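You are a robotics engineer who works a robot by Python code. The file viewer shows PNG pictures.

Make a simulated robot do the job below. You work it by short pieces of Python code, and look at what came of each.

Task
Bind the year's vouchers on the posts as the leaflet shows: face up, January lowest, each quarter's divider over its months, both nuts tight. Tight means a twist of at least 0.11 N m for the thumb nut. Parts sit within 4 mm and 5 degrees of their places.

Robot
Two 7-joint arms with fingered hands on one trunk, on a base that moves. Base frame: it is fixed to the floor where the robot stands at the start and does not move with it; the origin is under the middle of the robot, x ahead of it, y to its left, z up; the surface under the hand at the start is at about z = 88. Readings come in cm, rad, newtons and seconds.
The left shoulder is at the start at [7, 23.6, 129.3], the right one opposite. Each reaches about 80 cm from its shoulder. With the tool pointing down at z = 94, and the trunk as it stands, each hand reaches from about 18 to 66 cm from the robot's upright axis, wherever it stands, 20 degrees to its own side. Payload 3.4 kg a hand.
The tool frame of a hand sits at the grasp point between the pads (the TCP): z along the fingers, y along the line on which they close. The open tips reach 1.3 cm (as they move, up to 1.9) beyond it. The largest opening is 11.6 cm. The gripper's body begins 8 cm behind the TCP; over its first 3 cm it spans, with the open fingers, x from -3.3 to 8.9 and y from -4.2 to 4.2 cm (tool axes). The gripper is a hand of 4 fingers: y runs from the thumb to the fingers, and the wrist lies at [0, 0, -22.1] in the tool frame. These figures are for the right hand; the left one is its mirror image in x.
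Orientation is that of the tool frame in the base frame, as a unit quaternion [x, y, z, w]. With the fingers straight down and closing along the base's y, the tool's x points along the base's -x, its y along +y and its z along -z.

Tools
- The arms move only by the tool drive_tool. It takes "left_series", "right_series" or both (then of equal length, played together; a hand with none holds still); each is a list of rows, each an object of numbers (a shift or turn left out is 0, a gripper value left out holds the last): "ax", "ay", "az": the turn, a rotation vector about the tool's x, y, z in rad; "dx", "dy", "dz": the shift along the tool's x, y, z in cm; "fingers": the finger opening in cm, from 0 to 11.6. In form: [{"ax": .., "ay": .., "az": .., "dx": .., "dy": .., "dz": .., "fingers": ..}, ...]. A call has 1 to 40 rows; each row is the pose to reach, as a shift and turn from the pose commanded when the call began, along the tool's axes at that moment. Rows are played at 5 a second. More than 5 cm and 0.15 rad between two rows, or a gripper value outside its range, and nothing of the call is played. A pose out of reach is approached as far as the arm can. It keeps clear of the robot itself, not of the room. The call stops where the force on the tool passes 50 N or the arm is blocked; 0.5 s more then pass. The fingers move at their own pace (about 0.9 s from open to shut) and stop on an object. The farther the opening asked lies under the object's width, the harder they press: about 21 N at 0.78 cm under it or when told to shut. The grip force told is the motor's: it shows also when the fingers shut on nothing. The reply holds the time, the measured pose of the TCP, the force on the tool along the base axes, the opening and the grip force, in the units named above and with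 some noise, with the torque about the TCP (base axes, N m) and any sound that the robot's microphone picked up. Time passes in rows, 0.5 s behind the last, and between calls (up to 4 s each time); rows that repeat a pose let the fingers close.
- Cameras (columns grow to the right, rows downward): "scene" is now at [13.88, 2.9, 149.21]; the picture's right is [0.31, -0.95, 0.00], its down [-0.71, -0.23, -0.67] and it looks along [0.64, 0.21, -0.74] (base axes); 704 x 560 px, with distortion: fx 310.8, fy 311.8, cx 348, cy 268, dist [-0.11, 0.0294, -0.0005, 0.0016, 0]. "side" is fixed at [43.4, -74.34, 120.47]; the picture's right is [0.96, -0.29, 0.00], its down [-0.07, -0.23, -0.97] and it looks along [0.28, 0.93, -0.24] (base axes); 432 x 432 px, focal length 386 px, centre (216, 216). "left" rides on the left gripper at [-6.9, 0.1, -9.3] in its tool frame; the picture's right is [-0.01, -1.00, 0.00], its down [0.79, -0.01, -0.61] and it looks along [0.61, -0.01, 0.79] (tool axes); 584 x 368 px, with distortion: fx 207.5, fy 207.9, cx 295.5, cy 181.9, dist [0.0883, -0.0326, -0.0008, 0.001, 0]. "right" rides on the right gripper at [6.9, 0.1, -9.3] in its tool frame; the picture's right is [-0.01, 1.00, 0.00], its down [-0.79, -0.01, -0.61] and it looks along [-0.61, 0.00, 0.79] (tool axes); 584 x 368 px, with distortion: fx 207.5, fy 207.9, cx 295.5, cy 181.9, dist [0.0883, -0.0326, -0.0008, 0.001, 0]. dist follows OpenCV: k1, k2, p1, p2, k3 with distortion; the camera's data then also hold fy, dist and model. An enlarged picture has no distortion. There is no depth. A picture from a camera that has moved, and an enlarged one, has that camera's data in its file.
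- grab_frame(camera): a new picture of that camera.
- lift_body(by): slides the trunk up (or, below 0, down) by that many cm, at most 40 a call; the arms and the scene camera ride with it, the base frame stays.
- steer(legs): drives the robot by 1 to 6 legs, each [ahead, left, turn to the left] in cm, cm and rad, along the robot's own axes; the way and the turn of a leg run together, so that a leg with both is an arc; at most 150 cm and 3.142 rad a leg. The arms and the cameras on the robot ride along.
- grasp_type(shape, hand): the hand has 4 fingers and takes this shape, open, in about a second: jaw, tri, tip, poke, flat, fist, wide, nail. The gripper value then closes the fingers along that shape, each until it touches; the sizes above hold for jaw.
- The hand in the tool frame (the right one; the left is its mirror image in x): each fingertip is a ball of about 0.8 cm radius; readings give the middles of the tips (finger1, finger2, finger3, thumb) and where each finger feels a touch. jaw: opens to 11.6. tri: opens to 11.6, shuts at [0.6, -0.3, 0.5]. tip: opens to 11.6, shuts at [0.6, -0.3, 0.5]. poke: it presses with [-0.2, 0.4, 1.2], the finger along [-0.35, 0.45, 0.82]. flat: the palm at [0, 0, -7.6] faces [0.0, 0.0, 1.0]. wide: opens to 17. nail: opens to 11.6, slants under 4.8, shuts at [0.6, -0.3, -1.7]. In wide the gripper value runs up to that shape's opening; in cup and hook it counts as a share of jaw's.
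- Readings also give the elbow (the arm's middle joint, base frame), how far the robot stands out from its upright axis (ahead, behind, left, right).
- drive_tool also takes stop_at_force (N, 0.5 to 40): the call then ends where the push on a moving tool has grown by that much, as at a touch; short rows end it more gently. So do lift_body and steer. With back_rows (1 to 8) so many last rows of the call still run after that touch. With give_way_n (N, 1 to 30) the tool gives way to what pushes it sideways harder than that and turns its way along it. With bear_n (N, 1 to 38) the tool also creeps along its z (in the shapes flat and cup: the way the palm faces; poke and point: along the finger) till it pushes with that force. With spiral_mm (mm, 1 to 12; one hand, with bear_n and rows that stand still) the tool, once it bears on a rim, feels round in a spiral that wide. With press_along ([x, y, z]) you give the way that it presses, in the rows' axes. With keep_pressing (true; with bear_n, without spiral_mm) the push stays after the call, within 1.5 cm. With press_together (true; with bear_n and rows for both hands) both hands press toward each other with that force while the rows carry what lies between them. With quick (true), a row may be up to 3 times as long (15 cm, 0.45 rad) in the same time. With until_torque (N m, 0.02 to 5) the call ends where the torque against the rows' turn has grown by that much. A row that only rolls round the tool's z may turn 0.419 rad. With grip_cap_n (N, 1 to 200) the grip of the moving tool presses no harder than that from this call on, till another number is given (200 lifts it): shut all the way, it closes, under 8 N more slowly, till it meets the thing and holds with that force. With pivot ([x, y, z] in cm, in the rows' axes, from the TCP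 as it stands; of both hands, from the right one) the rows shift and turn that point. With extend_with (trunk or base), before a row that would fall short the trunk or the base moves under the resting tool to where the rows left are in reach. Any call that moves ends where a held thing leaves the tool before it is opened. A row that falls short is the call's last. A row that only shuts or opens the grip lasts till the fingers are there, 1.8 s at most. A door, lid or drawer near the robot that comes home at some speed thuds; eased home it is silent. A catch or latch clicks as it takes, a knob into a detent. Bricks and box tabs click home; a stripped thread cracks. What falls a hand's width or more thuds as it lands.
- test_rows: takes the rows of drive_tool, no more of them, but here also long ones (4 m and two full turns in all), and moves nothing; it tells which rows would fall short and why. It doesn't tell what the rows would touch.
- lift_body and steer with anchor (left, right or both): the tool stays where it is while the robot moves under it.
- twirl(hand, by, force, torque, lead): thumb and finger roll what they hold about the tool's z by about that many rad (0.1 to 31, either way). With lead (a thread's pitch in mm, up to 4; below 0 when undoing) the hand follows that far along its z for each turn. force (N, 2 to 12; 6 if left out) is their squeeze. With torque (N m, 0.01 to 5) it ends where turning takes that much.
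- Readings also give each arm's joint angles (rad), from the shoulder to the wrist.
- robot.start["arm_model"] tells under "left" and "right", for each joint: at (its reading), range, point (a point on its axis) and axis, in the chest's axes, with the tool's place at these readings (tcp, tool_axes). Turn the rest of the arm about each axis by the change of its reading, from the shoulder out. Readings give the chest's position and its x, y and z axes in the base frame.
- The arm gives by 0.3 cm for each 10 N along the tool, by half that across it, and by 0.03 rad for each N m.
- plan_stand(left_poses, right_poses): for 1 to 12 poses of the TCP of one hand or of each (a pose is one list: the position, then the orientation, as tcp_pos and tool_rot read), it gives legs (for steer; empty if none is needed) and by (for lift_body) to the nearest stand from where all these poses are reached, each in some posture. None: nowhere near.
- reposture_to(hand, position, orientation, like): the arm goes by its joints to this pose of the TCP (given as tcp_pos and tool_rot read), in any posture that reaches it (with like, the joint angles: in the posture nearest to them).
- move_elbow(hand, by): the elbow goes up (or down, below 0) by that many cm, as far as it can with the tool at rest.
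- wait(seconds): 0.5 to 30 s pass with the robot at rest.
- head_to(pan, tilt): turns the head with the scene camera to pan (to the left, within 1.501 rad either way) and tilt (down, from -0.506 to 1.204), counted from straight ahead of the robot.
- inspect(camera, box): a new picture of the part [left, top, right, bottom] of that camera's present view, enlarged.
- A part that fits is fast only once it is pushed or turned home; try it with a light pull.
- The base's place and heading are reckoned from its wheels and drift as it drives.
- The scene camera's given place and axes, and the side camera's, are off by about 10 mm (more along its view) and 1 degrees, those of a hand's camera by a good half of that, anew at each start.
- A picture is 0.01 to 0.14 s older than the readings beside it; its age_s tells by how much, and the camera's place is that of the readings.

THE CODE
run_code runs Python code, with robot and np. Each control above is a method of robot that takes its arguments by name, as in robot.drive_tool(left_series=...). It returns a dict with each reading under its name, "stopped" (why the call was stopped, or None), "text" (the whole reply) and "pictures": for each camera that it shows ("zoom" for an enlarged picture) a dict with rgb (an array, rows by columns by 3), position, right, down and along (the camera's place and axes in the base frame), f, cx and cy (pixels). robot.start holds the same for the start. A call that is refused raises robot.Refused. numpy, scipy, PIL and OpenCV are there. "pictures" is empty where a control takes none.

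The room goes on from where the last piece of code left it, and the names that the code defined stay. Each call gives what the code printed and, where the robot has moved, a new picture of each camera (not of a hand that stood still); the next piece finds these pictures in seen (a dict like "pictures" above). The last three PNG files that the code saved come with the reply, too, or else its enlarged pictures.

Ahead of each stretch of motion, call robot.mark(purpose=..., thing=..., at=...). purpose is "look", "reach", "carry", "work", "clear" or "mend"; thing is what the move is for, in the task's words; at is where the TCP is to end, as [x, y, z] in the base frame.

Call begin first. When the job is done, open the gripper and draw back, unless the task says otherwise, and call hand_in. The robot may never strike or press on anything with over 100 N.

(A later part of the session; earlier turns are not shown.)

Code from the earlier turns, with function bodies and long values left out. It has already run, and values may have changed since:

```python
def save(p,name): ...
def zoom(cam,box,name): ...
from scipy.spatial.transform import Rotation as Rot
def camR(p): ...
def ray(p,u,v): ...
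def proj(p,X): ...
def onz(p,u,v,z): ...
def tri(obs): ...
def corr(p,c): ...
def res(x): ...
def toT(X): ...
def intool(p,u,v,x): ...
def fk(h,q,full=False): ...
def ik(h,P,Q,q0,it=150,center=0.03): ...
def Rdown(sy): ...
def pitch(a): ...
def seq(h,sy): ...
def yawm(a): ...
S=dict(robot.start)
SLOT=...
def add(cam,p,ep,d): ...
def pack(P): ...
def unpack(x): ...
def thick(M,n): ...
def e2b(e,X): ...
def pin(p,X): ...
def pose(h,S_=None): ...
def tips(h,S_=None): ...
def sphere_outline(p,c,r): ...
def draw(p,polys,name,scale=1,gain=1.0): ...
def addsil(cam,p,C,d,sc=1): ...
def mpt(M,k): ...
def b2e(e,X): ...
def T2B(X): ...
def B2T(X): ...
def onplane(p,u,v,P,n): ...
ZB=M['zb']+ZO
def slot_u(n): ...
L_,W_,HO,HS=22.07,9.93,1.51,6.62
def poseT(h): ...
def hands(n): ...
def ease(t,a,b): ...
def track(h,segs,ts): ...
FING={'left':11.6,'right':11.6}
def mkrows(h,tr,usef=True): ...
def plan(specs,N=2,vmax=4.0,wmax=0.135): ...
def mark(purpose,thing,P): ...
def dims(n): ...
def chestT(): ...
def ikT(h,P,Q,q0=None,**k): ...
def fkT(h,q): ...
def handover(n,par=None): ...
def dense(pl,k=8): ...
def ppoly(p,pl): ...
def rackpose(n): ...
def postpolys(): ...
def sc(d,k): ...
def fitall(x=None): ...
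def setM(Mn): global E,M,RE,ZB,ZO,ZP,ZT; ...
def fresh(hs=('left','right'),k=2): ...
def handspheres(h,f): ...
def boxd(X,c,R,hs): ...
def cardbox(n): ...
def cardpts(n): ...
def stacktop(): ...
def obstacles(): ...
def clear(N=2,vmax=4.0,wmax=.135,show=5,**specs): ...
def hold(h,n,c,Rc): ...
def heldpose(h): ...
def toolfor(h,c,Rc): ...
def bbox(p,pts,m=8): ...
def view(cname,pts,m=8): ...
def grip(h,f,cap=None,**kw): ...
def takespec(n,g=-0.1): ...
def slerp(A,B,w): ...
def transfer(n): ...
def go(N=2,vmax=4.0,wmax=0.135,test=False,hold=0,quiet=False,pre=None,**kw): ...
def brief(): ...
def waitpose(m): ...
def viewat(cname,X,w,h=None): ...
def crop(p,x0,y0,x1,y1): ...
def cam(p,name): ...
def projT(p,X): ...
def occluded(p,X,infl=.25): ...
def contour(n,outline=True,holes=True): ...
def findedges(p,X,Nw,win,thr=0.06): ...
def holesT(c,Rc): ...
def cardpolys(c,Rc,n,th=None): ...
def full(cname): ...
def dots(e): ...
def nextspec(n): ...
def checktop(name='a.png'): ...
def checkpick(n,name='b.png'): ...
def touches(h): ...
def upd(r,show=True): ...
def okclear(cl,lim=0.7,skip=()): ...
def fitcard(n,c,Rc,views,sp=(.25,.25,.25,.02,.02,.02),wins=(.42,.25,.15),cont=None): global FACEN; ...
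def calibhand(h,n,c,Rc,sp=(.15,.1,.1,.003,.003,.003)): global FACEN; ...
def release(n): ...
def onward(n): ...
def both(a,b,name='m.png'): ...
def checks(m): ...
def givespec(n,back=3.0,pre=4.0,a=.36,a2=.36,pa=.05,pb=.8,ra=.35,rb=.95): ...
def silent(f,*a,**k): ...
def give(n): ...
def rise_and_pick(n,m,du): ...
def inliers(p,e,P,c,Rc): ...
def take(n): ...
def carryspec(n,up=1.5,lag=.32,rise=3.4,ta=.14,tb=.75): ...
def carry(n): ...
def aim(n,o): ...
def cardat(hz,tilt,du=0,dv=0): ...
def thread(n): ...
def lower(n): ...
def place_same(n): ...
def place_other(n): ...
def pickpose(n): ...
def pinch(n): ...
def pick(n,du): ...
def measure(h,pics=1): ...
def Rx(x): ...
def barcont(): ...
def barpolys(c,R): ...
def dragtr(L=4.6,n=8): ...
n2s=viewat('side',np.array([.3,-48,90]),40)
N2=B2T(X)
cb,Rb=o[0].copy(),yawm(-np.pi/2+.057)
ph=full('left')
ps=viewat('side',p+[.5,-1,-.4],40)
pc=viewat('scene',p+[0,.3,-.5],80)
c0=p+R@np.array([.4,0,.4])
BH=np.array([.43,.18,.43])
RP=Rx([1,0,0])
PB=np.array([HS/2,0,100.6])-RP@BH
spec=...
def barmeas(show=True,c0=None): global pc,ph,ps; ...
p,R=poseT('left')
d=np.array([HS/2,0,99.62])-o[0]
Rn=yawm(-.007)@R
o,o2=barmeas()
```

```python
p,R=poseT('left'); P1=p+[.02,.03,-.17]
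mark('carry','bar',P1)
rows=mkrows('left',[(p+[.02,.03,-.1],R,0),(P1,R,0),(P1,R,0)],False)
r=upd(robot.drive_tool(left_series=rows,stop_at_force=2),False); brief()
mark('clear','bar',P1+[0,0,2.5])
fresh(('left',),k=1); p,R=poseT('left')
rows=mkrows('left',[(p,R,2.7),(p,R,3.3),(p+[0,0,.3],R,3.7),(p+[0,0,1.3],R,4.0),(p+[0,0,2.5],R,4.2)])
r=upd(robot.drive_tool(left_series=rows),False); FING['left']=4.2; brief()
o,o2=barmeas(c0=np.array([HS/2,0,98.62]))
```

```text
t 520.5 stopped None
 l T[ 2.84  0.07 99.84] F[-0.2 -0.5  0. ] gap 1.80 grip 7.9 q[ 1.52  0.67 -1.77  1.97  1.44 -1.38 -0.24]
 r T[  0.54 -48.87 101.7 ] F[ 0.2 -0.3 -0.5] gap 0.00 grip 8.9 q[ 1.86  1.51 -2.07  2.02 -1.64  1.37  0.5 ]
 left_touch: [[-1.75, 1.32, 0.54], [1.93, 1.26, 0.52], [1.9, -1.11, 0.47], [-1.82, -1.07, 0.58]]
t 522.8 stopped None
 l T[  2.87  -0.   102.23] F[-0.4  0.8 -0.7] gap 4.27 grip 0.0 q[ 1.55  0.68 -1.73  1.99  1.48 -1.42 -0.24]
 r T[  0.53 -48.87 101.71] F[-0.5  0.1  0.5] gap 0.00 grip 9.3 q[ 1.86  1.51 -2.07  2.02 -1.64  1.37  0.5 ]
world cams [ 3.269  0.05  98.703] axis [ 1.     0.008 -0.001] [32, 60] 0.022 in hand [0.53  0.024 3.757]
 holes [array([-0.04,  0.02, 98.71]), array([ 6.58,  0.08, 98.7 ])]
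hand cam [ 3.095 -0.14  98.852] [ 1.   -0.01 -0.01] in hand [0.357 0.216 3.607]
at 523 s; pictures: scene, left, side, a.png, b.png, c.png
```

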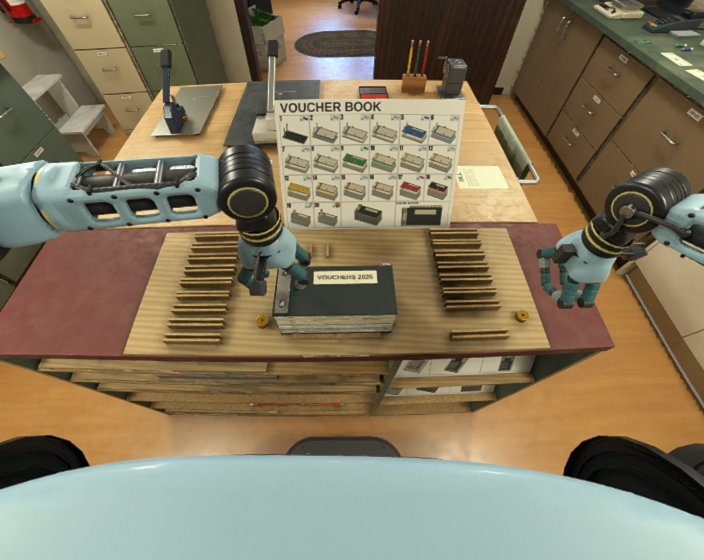

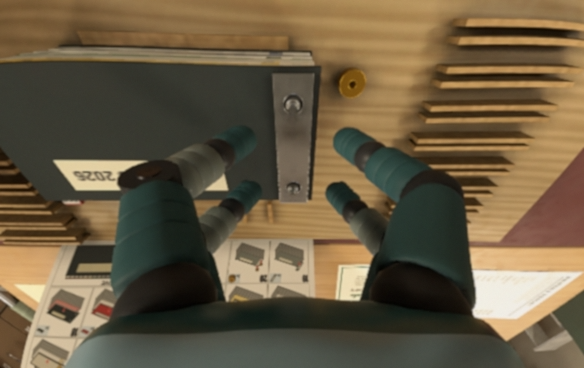

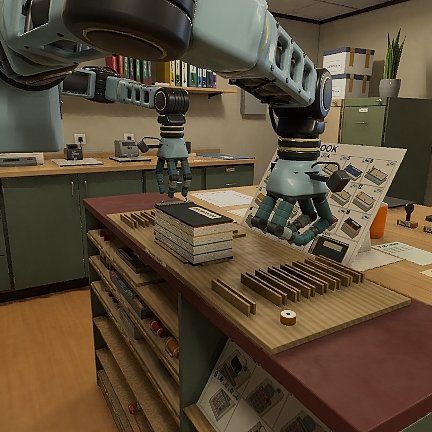

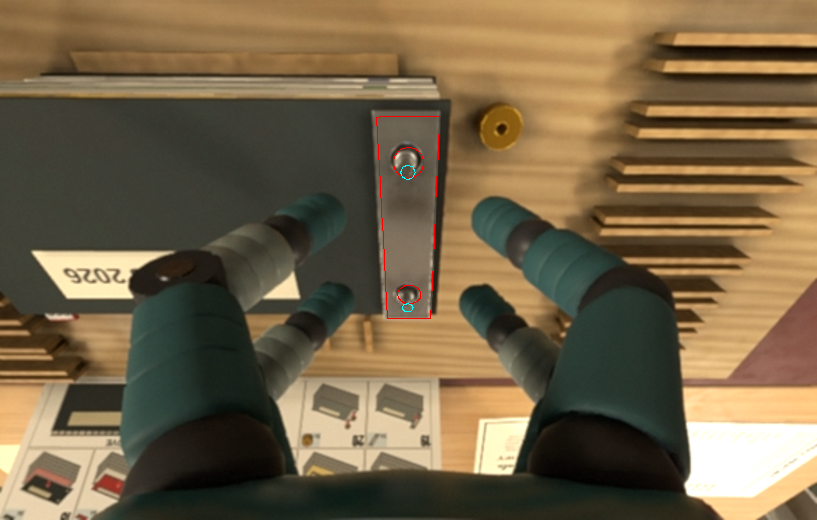

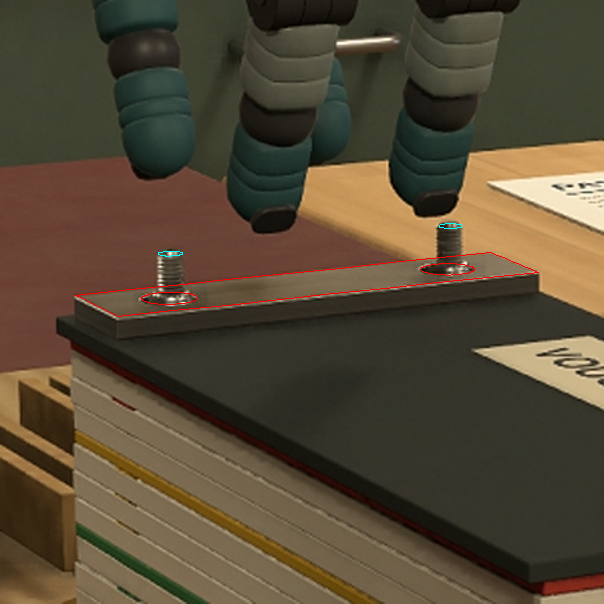

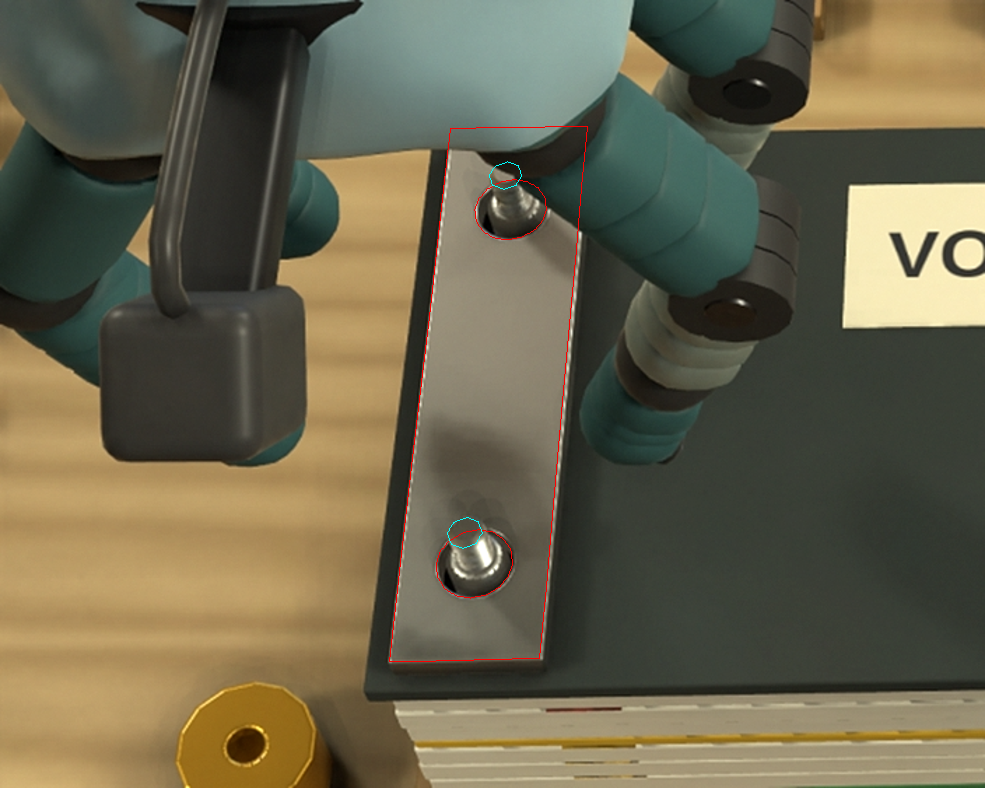

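```python
mark('reach','thumb nut',poseT('right')[0])
r=upd(robot.grasp_type(shape='tip',hand='right'),False); print('\n'.join(l for l in r['text'].split('\n') if not l.startswith(('left','chest','head','robot x','stands'))))
ph=full('right'); ps=viewat('side',poseT('right')[0]+[0,0,3],130)
```

```text
t: 523.7
right_tcp_pos: [70.04, -24.37, 101.7]
right_tool_rot: [0.786, -0.618, -0.002, -0.002]
right_ft_force: [0.4, 0.3, 0.0]
right_wrist_torque: [0.0, 0.0, 0.0]
right_finger_gap: 11.35
right_finger_force: 0.0
right_shape: tip
right_fingertips: [[1.87, 6.32, 0.54], [-1.9, 6.32, 0.58], [-1.82, -6.01, 0.61], [1.89, -6.26, 0.55]]
right_joint angles: [1.861, 1.511, -2.068, 2.019, -1.644, 1.37, 0.497]
right_elbow: [45.95, -42.4, 130.2]
trunk travel left (down, up): [-80.8, 13.2]
at 524 s; pictures: scene, right, side, 1361_zoom.png, 1363_zoom.png
```

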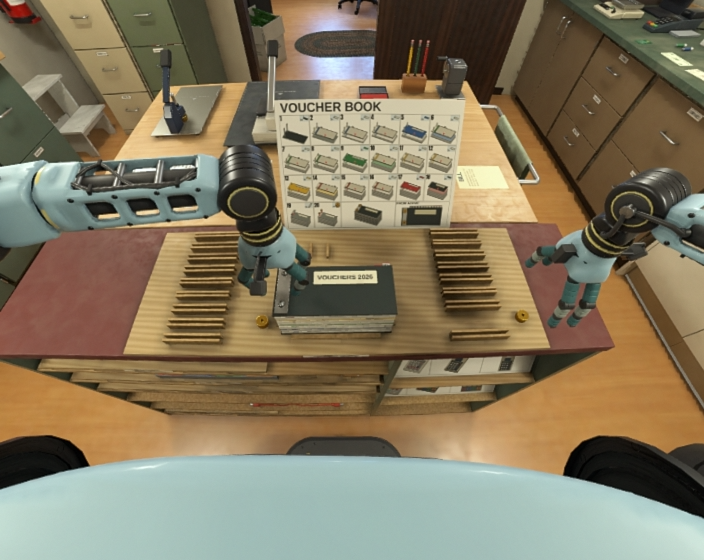

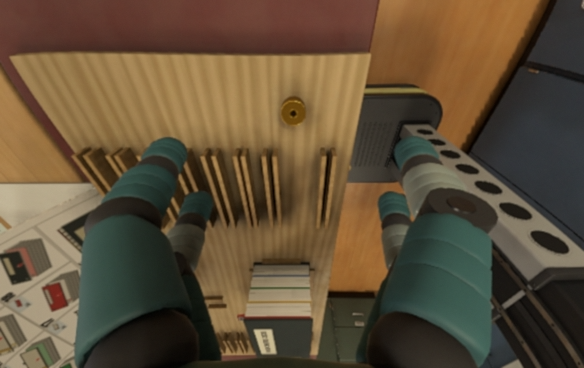

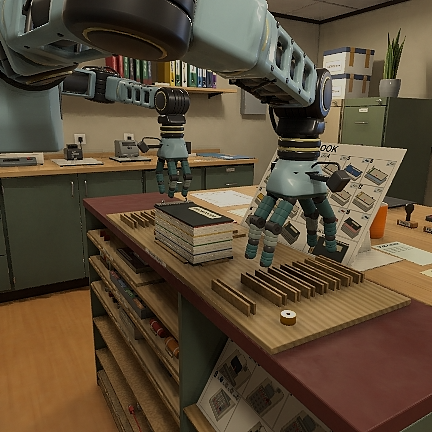

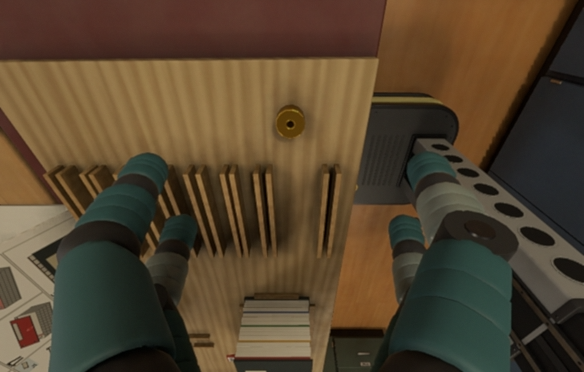

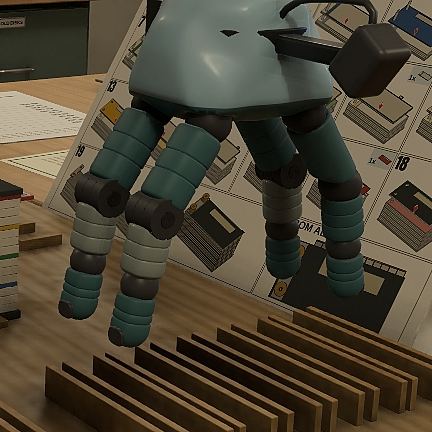

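```python
FING['right']=11.6
fresh(('right',),k=2)
pz=viewat('right',np.array([N2[0],N2[1]+2.0,N2[2]]),150); pn=viewat('right',N2,60)
draw(pz,[],'a.png',1.5,1.4); draw(pn,[],'b.png',1.5,1.4)
for nm in ('twirl','grasp_type'):
    print(getattr(robot,nm).__doc__)
print([k for k in robot.start.keys()])
print({m:round(slot_u(m),2) for m in SLOT if SLOT[m][0] in ('r','R','right')} , SLOT)
```

```text
None
None
['stopped', 'text', 't', 'left_tcp_pos', 'left_tool_rot', 'left_ft_force', 'left_wrist_torque', 'left_finger_gap', 'left_finger_force', 'left_shape', 'left_fingertips', 'left_joint angles', 'left_elbow', 'right_tcp_pos', 'right_tool_rot', 'right_ft_force', 'right_wrist_torque', 'right_finger_gap', 'right_finger_force', 'right_shape', 'right_fingertips', 'right_joint angles', 'right_elbow', 'trunk travel left (down, up)', 'robot x, y, heading', 'stands out', 'chest position', 'chest axes', 'head pan, tilt', 'pictures', 'arm_model']
{'MAR': np.float64(-3.18), 'JUN': np.float64(3.41), 'Q4': np.float64(6.78), 'JUL': np.float64(10.07), 'JAN': np.float64(13.29), 'SEP': np.float64(16.63), 'Q1': np.float64(20.0), 'DEC': np.float64(23.27)} {'NOV': ('L', 0), 'OCT': ('L', 1), 'FEB': ('L', 2), 'Q2': ('L', 3), 'COV': ('L', 4), 'AUG': ('L', 5), 'MAY': ('L', 6), 'APR': ('L', 7), 'Q3': ('L', 8), 'MAR': ('R', 0), 'JUN': ('R', 2), 'Q4': ('R', 3), 'JUL': ('R', 4), 'JAN': ('R', 5), 'SEP': ('R', 6), 'Q1': ('R', 7), 'DEC': ('R', 8)}
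at 524 s; pictures: a.png, b.png
```

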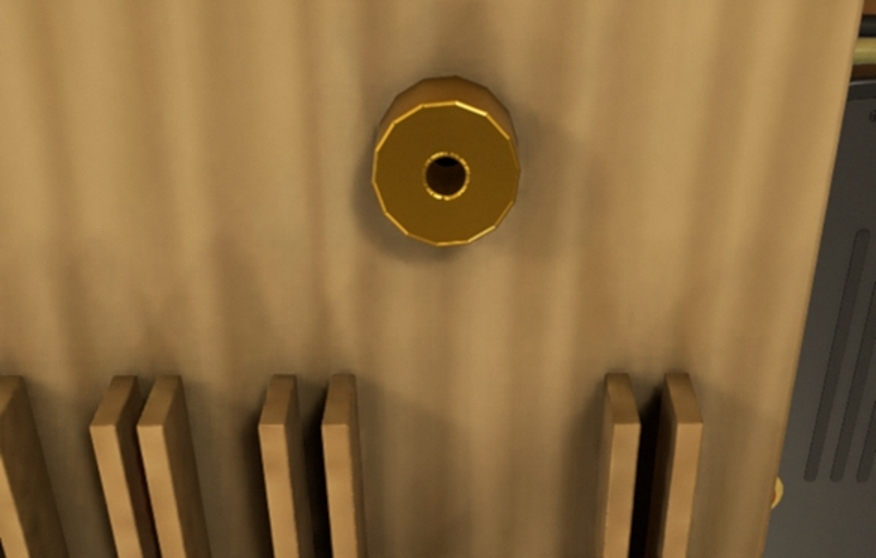

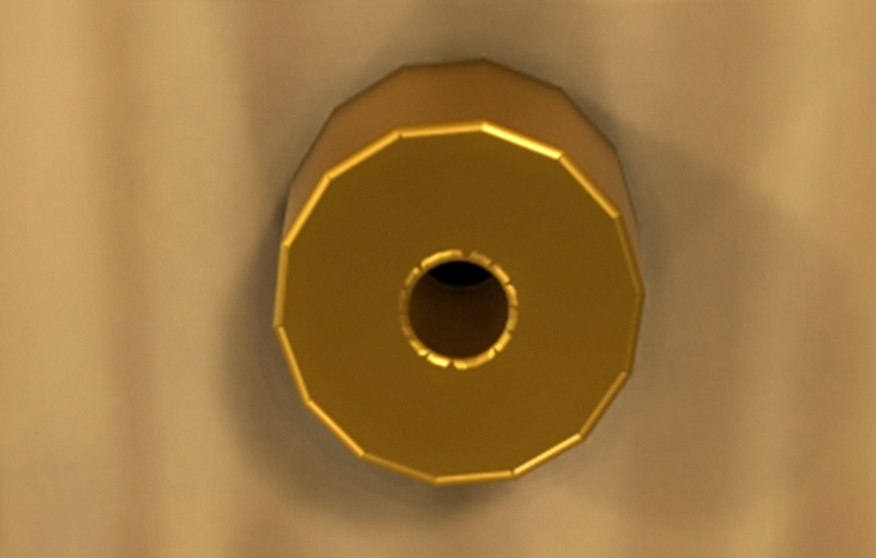

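```python
cs=[(483,121),(561,152),(622,214),(645,295),(631,374),(583,440),(515,476),(436,485),(361,457),(305,405),(274,327),(282,245),(326,175),(398,131)]
Cn=np.array([B2T(onz(pn,(x+.5)/1.5-.5,(y+.5)/1.5-.5,N2[2])) for x,y in cs]); c_=Cn.mean(0); print('centre',c_,'R',np.linalg.norm(Cn-c_,axis=1).mean())
az=np.arctan2(*(Cn-c_)[:,[1,0]].T); ph0=np.angle(np.exp(14j*az).mean())/14; print('corner az',np.degrees(ph0),'flat normals',np.round(np.degrees(ph0+np.pi/14+np.arange(-7,7)*np.pi/7),1))
print('hole dia',np.linalg.norm(onz(pn,409/1.5,310/1.5,N2[2])-onz(pn,510/1.5,310/1.5,N2[2])))
for nm,b_,t_ in (('JUN in',(343,374),(335,425)),('MAR in',(617,373),(626,423))):
    B_=B2T(onz(pz,b_[0]/1.5,b_[1]/1.5,ZB)); print(nm,B_,[np.round(B2T(onz(pz,t_[0]/1.5,t_[1]/1.5,z)),2) for z in (90.9,91.2,91.5)])
def boxes2():
    o={}
    for m in SLOT:
        if SLOT[m][0]=='R': o[m]=(np.array([slot_u(m),-39,ZB+1.0]),np.eye(3),np.array([.78,5.6,1.05]))
    return o
for a in np.arange(-180,1,15):
    x=np.array([np.cos(np.radians(a)),np.sin(np.radians(a)),0]); R=Rx(x); P=np.array([N2[0],N2[1],90.7])-1.9*x; m=9
    for f in (3.6,2.4,0):
        s_=handspheres('right',f); 
        if f==0: s_=s_[s_[:,0]<0]
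        X=s_[:,:3]@R.T+P; m=min(m,min((boxd(X,*b)-s_[:,3]).min() for b in boxes2().values()))
    print(a,round(m,2),end=' | ')
```

```text
centre [  0.781 -48.663  90.427] R 1.2535321120848875
corner az 4.8620302142236 flat normals [-162.3 -136.6 -110.9  -85.1  -59.4  -33.7   -8.    17.7   43.4   69.1   94.9  120.6  146.3  172. ]
hole dia 0.6832236711441984
JUN in [  2.915 -44.243  89.204] [array([  2.94, -44.09,  90.9 ]), array([  2.9 , -44.27,  91.2 ]), array([  2.86, -44.45,  91.5 ])]
MAR in [ -2.529 -44.245  89.204] [array([ -2.55, -44.12,  90.9 ]), array([ -2.5, -44.3,  91.2]), array([ -2.46, -44.48,  91.5 ])]
-180 0.39 | -165 -0.4 | -150 -0.75 | -135 -0.3 | -120 -0.03 | -105 -0.06 | -90 -0.39 | -75 -0.55 | -60 0.19 | -45 0.68 | -30 0.32 | -15 -0.25 | 0 0.3 |
at 524 s; pictures: none, as the robot has not moved
```

```python
from scipy.optimize import brentq
tf=B2T(onz(n2s,397/1.3,337/1.3,N2[2])); print('top front',tf,[np.round(B2T(onz(n2s,395/1.3,446/1.3,z)),2) for z in (89.0,89.1,89.2)])
a=np.radians(-46.6); x2=np.array([np.cos(a),np.sin(a),0]); RN=Rx(x2); PN=np.array([.82,-48.73,93.4])-1.9*x2
spec=dict(right=[(np.array([PN[0],PN[1],101.7]),RN,4.0,0,.75),(PN,None,None,.15,1)])
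assert go(N=8,test=True,**spec)
mark('reach','thumb nut',PN)
go(N=8,**spec); fresh(('right',),k=2); print(np.round(S['right_fingertips'],2))
def nutpolys(c,h=1.25,r=1.25,Rn=np.eye(3)):
    t=np.linspace(0,2*np.pi,29); e=np.c_[np.cos(t),np.sin(t),0*t]
    return [c+(e*r)@Rn.T,c+(e*.34)@Rn.T,c+(e*r-[0,0,h])@Rn.T]
def tipmarks(q,h): return [(ppoly(q,[X+[.1,0,0],X-[.1,0,0],X,X+[0,0,.1],X-[0,0,.8]]),'yellow') for X in B2T(tips(h))]
ph=full('right'); ps=viewat('side',N2+[0,1,1],70); pc=viewat('scene',N2+[0,1,1],80)
for q,n in ((ph,'a.png'),(ps,'b.png'),(pc,'c.png')): draw(q,[(ppoly(q,pl),'red') for pl in nutpolys(N2)]+tipmarks(q,'right'),n,1.3,1.3)
```

```text
top front [  0.119 -49.952  90.427] [array([  0.27, -49.88,  89.  ]), array([  0.15, -50.01,  89.1 ]), array([  0.03, -50.14,  89.2 ])]
t 526.5 stopped None
 l T[  2.88   0.   102.2 ] F[-0.1 -0.2  0.9] gap 4.27 grip 0.0 q[ 1.55  0.68 -1.73  1.99  1.48 -1.42 -0.24]
 r T[ -0.65 -47.54  93.2 ] F[-0.1 -0.6  0. ] gap 4.10 grip 0.0 q[ 1.65  1.42 -2.13  1.98 -1.77  1.12 -0.17]
 rows 12 err {'right': (array([-0.16, -0.19, -0.2 ]), 0.004)}
[[ 1.88  2.86  0.41]
 [-1.99  2.82  0.42]
 [-1.89 -2.8   0.3 ]
 [ 1.88 -2.77  0.37]]
at 527 s; pictures: scene, right, side, a.png, b.png, c.png
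```

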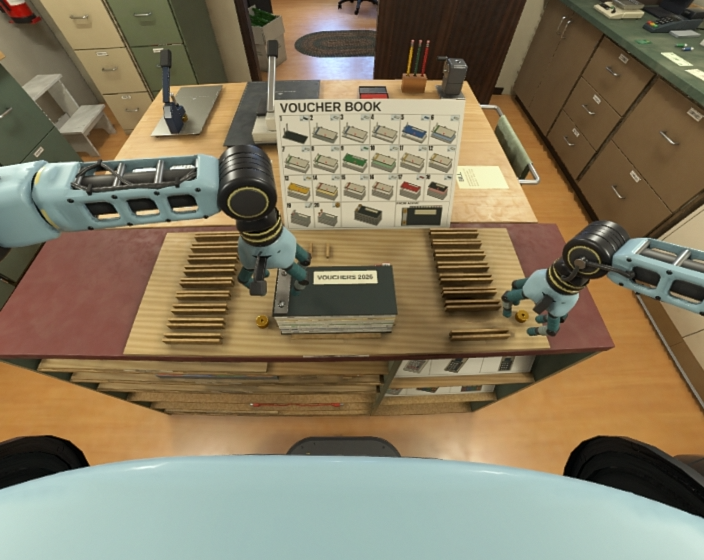

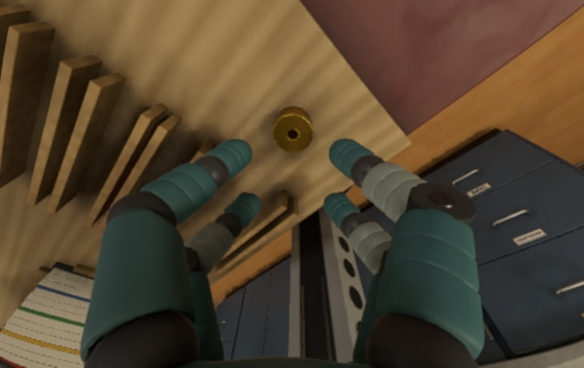

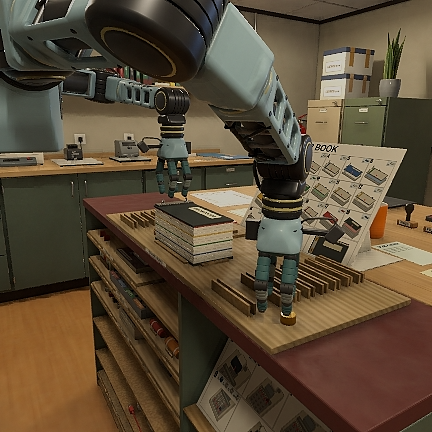

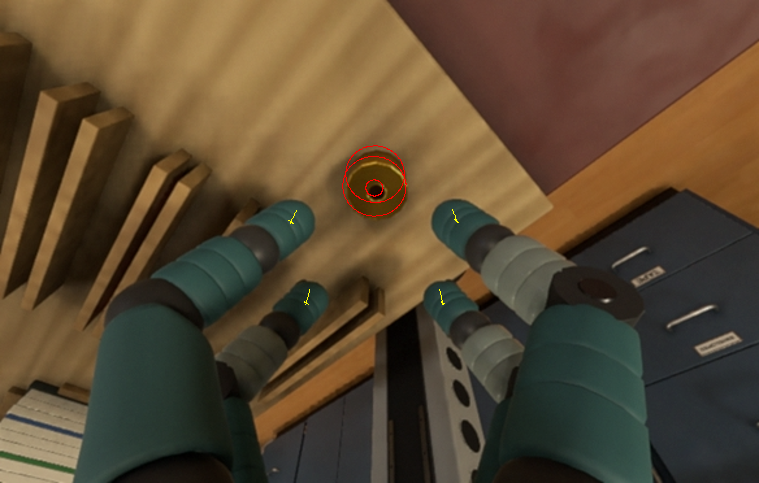

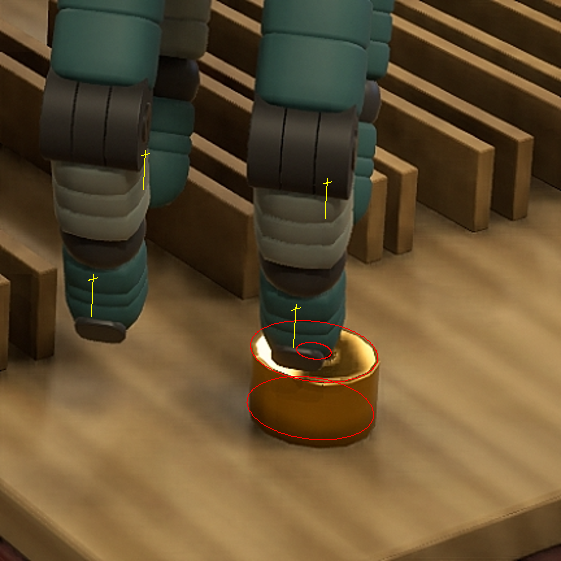

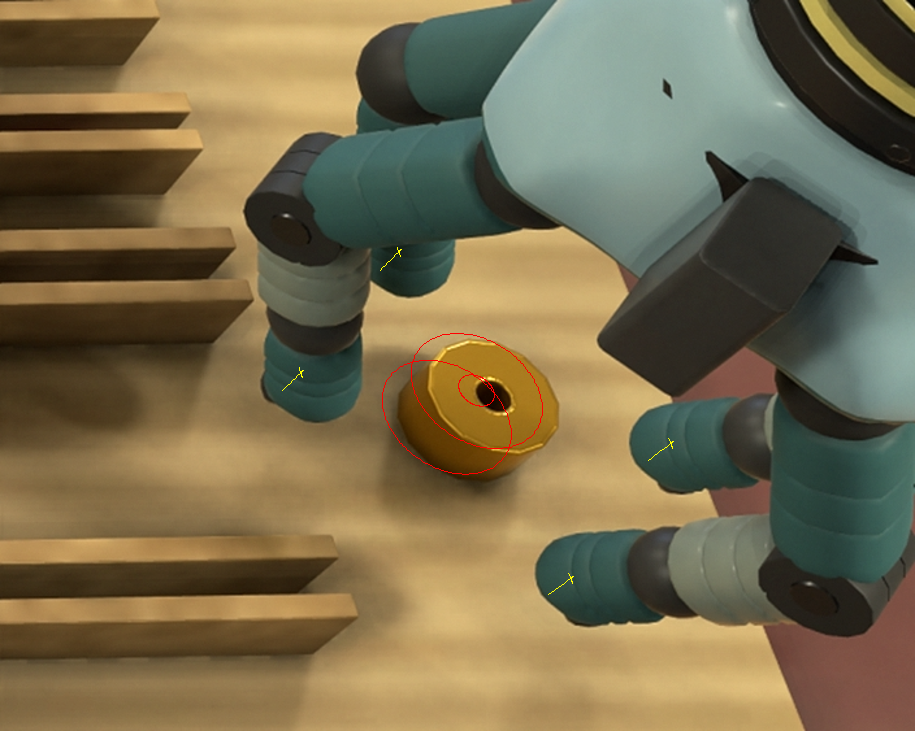

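```python
def nutcont():
    t=np.linspace(0,2*np.pi,42,endpoint=False); e=np.c_[np.cos(t),np.sin(t),0*t]; t2=np.linspace(0,2*np.pi,16,endpoint=False); e2=np.c_[np.cos(t2),np.sin(t2),0*t2]
    return np.r_[e*1.23,e2*.34],np.r_[e,-e2],np.r_[np.zeros(42,int),np.ones(16,int)]
pn=viewat('right',N2,70)
def holepx(q,X,rad=.55):
    uv=projT(q,X)[0]; s=np.linalg.norm(projT(q,X+[rad,0,0])[0]-uv); return uv,s
on=fitcard('nut',N2,np.eye(3),[pn],sp=(.3,.3,.01,.001,.001,.001),wins=(.3,.15,.08),cont=nutcont()); p,R=poseT('right'); print(on[0],on[3],'in hand',(on[0]-p)@R)
draw(pn,[(ppoly(pn,pl),'red') for pl in nutpolys(on[0])[:2]],'a.png',1,1.4)
```

```text
[  0.612 -48.691  90.427] [54] in hand [1.789 0.115 2.715]
at 527 s; pictures: a.png
```

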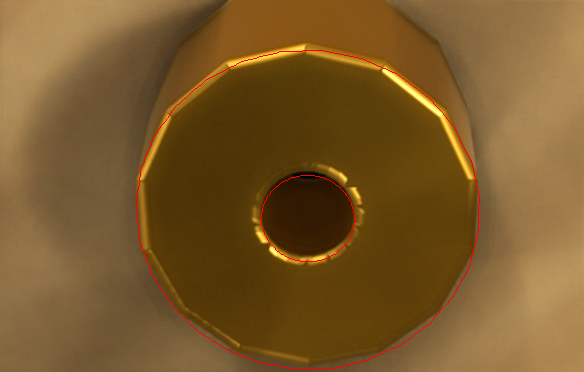

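```python
p,R=poseT('right'); print(p)
P1=p+R@np.array([-.03,.11,0]); P1[2]=90.78
mark('reach','thumb nut',P1)
go(N=4,right=[(P1,RN,3.4,0,1)],stop_at_force=3); fresh(('right',),k=2); p,R=poseT('right'); print(p,np.round(S['right_fingertips'],2))
pn=viewat('right',N2,130); ps=viewat('side',N2+[-.7,0,0],45); pc=viewat('scene',N2+[0,1,0],60)
on=fitcard('nut',on[0],np.eye(3),[pn],sp=(.3,.3,.15,.001,.001,.001),wins=(.3,.15,.08),cont=nutcont()); print(on[0],on[3],'in hand',(on[0]-p)@R)
for q,n in ((pn,'a.png'),(ps,'b.png'),(pc,'c.png')): draw(q,tipmarks(q,'right'),n,1.2,1.3)
```

```text
[ -0.534 -47.312  93.142]
t 528.0 stopped None
 l T[  2.88  -0.01 102.2 ] F[-0.5 -1.2 -0.1] gap 4.27 grip 0.1 q[ 1.55  0.68 -1.73  1.99  1.48 -1.42 -0.24]
 r T[ -0.69 -47.67  90.76] F[ 0.1  0.2 -0.3] gap 3.31 grip 0.1 q[ 1.59  1.38 -2.15  1.94 -1.79  1.05 -0.16]
 rows 4 err {'right': (array([-0.06, -0.3 , -0.02]), 0.003)}
[ -0.503 -47.425  90.787] [[ 1.91  2.5   0.39]
 [-1.86  2.47  0.51]
 [-1.86 -2.49  0.49]
 [ 1.87 -2.49  0.5 ]]
[  0.663 -48.689  90.252] [58] in hand [1.72  0.022 0.533]
at 528 s; pictures: scene, right, side, a.png, b.png, c.png
```

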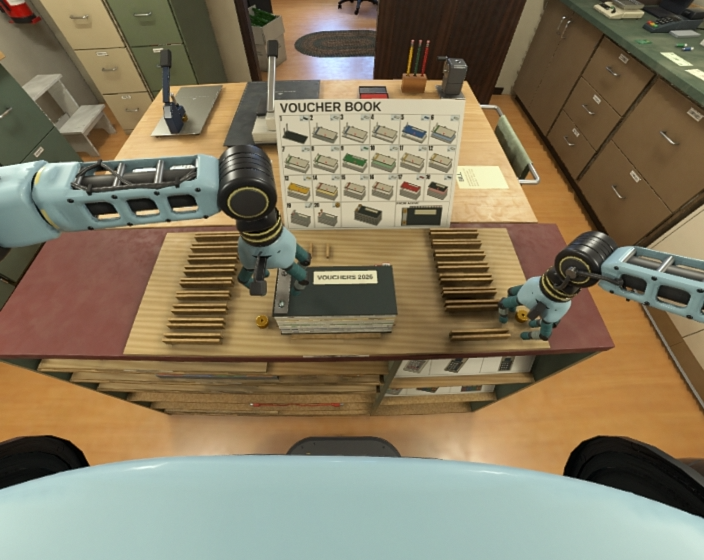

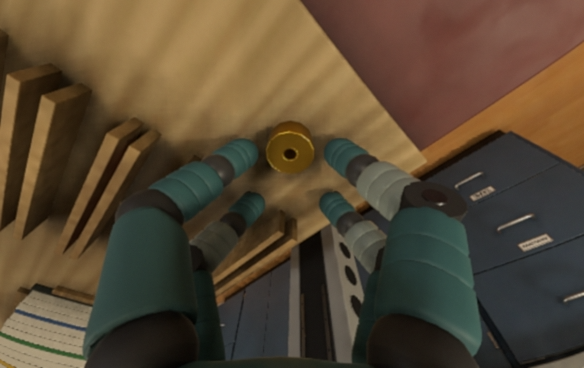

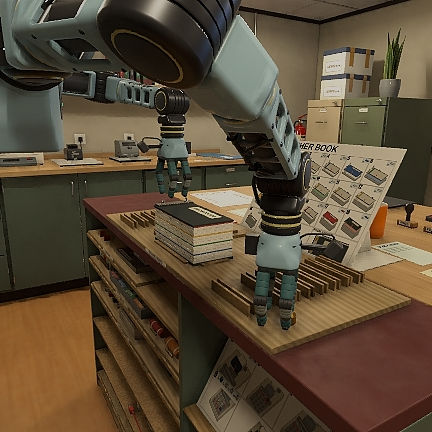

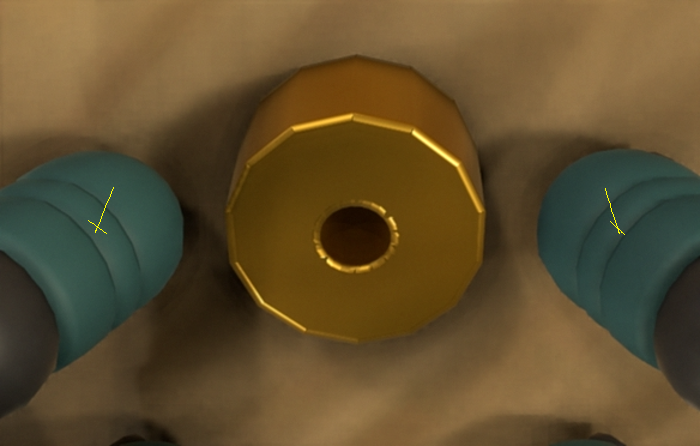

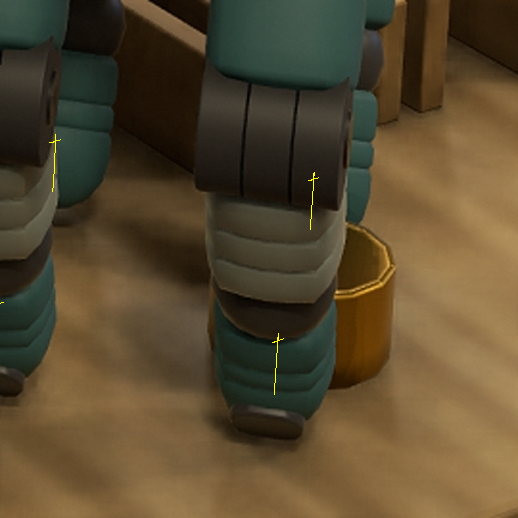

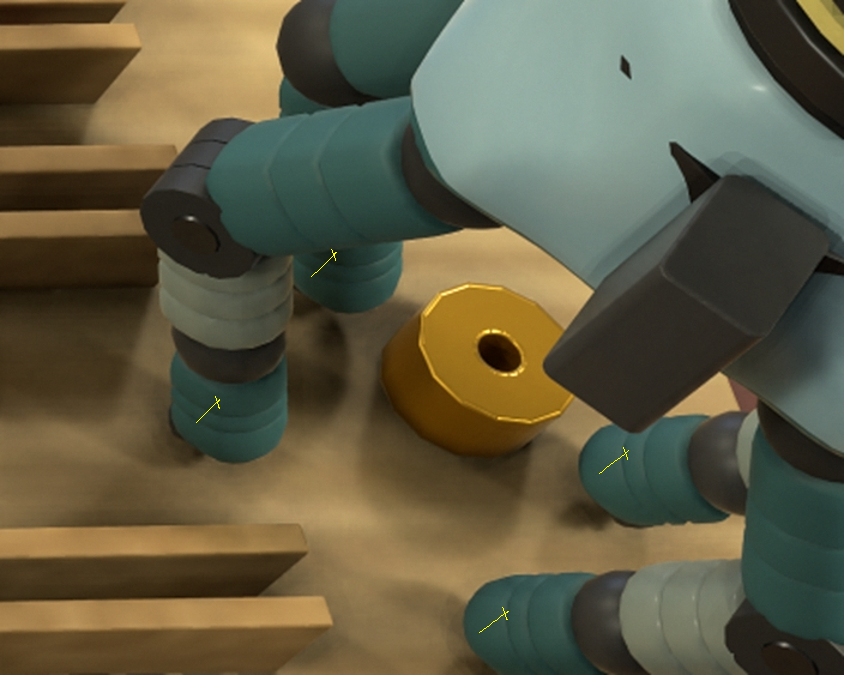

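```python
P1=p+[0,0,-.12]
rows=mkrows('right',[(P1,R,2.9),(P1,R,0),(P1,R,0),(P1,R,0),(P1,R,0),(P1,R,0)])
r=upd(robot.drive_tool(right_series=rows,grip_cap_n=8),False); FING['right']=0; brief(); print(np.round(S['right_fingertips'],2))
fresh(('right',),k=1); p,R=poseT('right')
pn=viewat('right',N2,170); ps=viewat('side',N2+[-.7,0,0],55)
```

```text
t 530.1 stopped None
 l T[  2.87  -0.   102.21] F[-0.5  0.2  0.1] gap 4.27 grip 0.1 q[ 1.55  0.68 -1.73  1.99  1.48 -1.42 -0.24]
 r T[ -0.67 -47.59  90.7 ] F[-0.1 -0.1 -0.4] gap 1.24 grip 7.6 q[ 1.59  1.38 -2.15  1.94 -1.79  1.04 -0.16]
 left_mean force: [-0.15, 0.26, -0.12] | right_mean force: [0.22, 0.36, 0.42] | right_touch: [[1.78, 1.29, 0.44], -, -, [1.85, -1.2, 0.37]]
[[ 1.91  1.74  0.39]
 [-1.85  0.63  0.42]
 [-1.94 -0.63  0.45]
 [ 1.9  -1.76  0.33]]
at 530 s; pictures: scene, right, side, 1396_zoom.png, 1398_zoom.png
```

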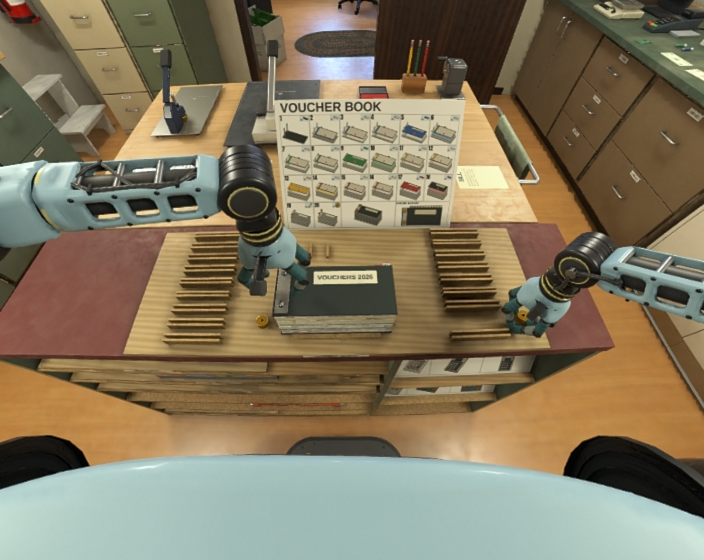

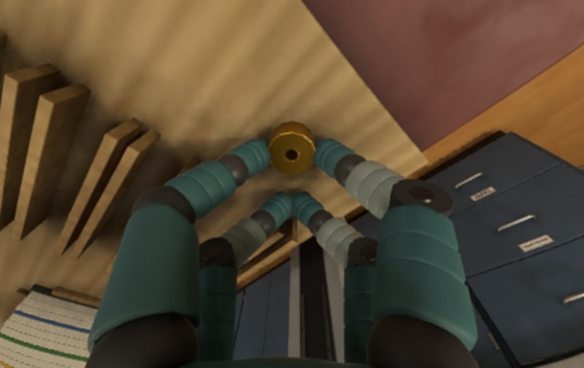

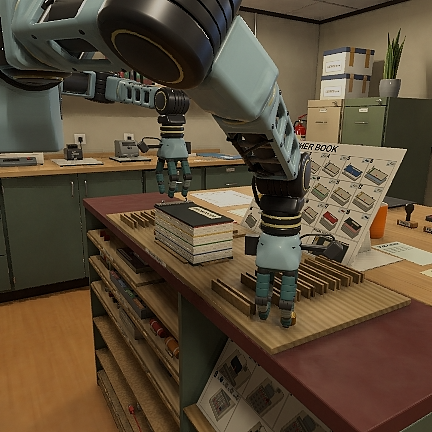

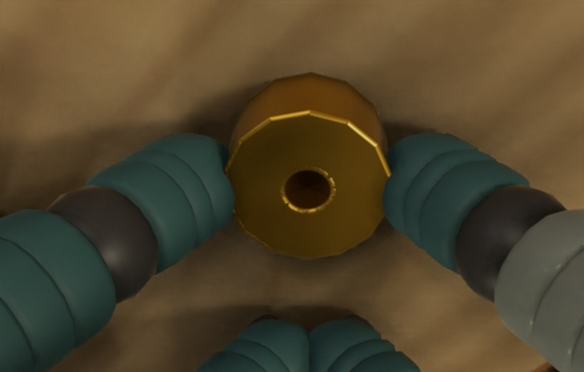

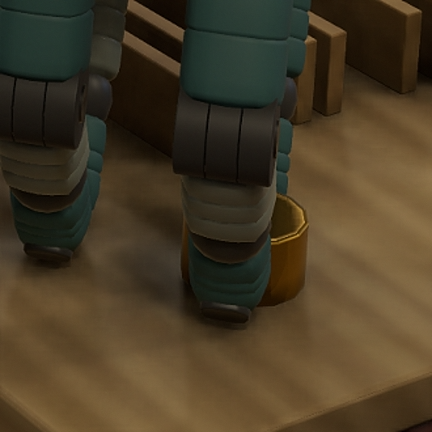

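```python
mark('carry','thumb nut',p+[0,0,3.2])
r=upd(robot.drive_tool(right_series=mkrows('right',[(p+[0,0,z],R,0) for z in (.4,1.2,2.0,2.8,3.2)],False)),False); brief(); print(np.round(S['right_fingertips'],2))
fresh(('right',),k=2); p,R=poseT('right'); c0=p+R@np.array([1.8,0,.25])
pn=viewat('right',c0,130); ps=viewat('side',c0+[0,0,-.5],40)
on=fitcard('nut',c0,np.eye(3),[pn],sp=(.3,.3,.15,.001,.001,.001),wins=(.3,.15,.08),cont=nutcont()); print(on[0],on[3],'in hand',(on[0]-p)@R)
draw(pn,[(ppoly(pn,pl),'red') for pl in nutpolys(on[0])],'a.png',1.2,1.4); draw(ps,[(ppoly(ps,pl),'red') for pl in nutpolys(on[0])],'b.png',1.2,1.4)
```

```text
t 531.5 stopped None
 l T[  2.87  -0.   102.21] F[-0.1  0.8 -0.1] gap 4.27 grip 0.1 q[ 1.55  0.68 -1.73  1.99  1.48 -1.42 -0.24]
 r T[ -0.79 -47.5   93.84] F[ 0.1  0.7 -0.3] gap 1.23 grip 7.9 q[ 1.64  1.44 -2.1   2.   -1.77  1.14 -0.18]
 right_touch: [[1.77, 1.24, 0.42], -, -, [1.94, -1.2, 0.44]]
[[ 1.91  1.74  0.39]
 [-1.85  0.63  0.42]
 [-1.94 -0.63  0.45]
 [ 1.9  -1.76  0.33]]
[  0.504 -48.856  93.527] [33] in hand [1.796 0.058 0.294]
at 531 s; pictures: scene, right, side, a.png, b.png
```

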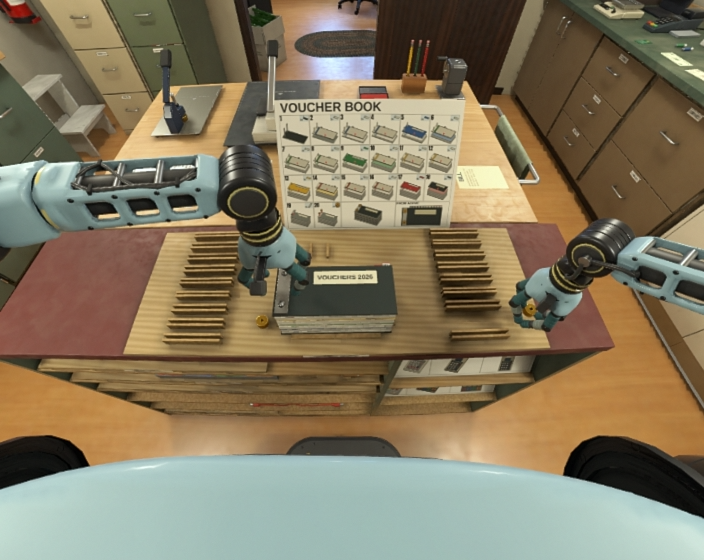

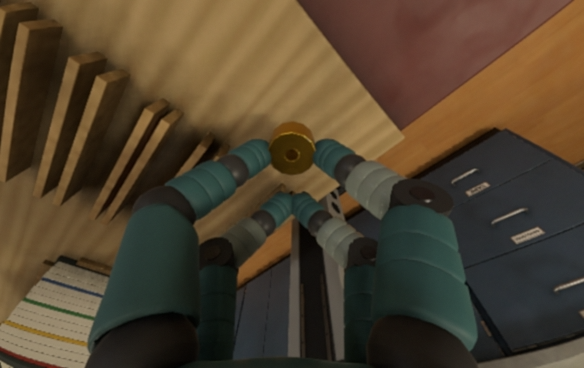

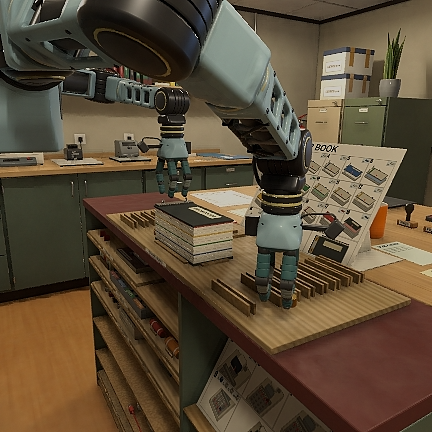

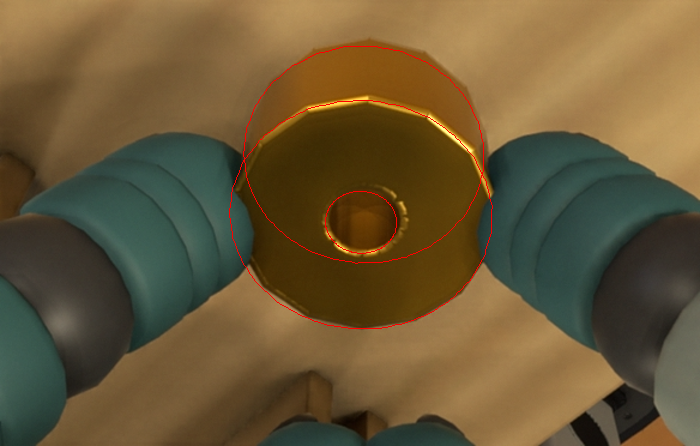

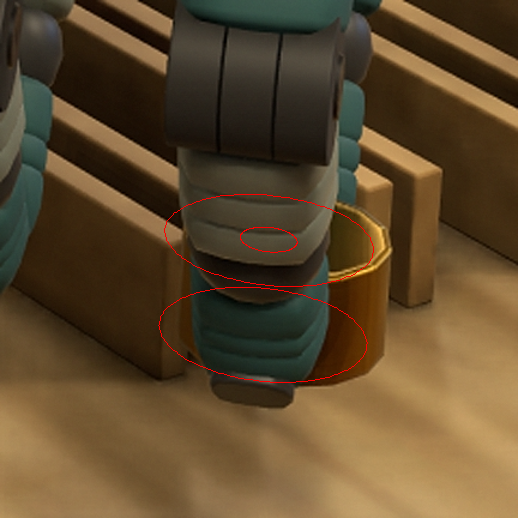

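```python
NH=np.array([1.82,.04,.29]); a=np.radians(-100); RS=Rx([np.cos(a),np.sin(a),0]); PS=np.array([HS,0,101.85])-RS@NH
pl,_=poseT('left'); RL=Rx([0,-1,0])
spec=dict(right=[(np.array([p[0],p[1],103.6]),None,None,0,.4),(np.array([PS[0],PS[1],103.6]),RS,None,.08,.9),(PS,None,None,.75,1)],
          left=[(pl+[0,0,1.5],None,None,0,.15),(np.array([.7,20.5,pl[2]+1.5]),RL,3.8,.02,.6)])
assert go(N=20,test=True,**spec); clear(N=20,**spec)
mark('carry','thumb nut',PS)
go(N=20,**spec)
def nutmeas(h,c0=None,ts=(0,HS),w=34):
    global pn,ps,pc
    fresh((h,),k=2); p,R=poseT(h); c0=p+R@NH if c0 is None else c0
    pn=viewat(h,c0,130); ps=viewat('side',c0+[0,0,-1.2],w); pc=viewat('scene',c0+[0,0,-1],45)
    on=fitcard('nut',c0,np.eye(3),[pn],sp=(.3,.3,.15,.001,.001,.001),wins=(.3,.15,.08),cont=nutcont()); print('hand cam',on[0],on[3],'in hand',(on[0]-p)@R)
    for q,n,s in ((pn,'a.png',1.2),(ps,'b.png',2),(pc,'c.png',1.2)): draw(q,[(ppoly(q,pl),'red') for pl in nutpolys(on[0])]+[(ppoly(q,pl),'cyan') for pl in postpolys()[:2]],n,s,1.3)
    return on
on=nutmeas('right')
```

```text
32 rows; clearances [('r-post6', (1.0, 32)), ('l-post0', (2.4, 1)), ('r-stack', (2.4, 32)), ('l-post6', (2.6, 1)), ('l-stack', (2.6, 1))]
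t 538.8 stopped None
 l T[  0.65  20.49 103.87] F[-0.7 -0.6  0.5] gap 3.99 grip 0.0 q[ 1.58  1.4  -1.72  2.18  1.49 -1.45 -2.33]
 r T[  7.09   1.7  102.25] F[-0.4  0.7 -0.7] gap 1.21 grip 8.7 q[ 1.58 -0.18 -1.79  1.13 -1.47  1.38  1.45]
 right_touch: [[1.84, 1.19, 0.45], -, -, [1.93, -1.23, 0.41]]
 rows 32 err {'left': (array([-0.05, -0.01,  0.16]), 0.009), 'right': (array([ 0.12, -0.09,  0.11]), 0.002)}
hand cam [  6.882   0.166 101.878] [34] in hand [1.829 0.037 0.295]
at 539 s; pictures: scene, right, left, side, a.png, b.png, c.png
```

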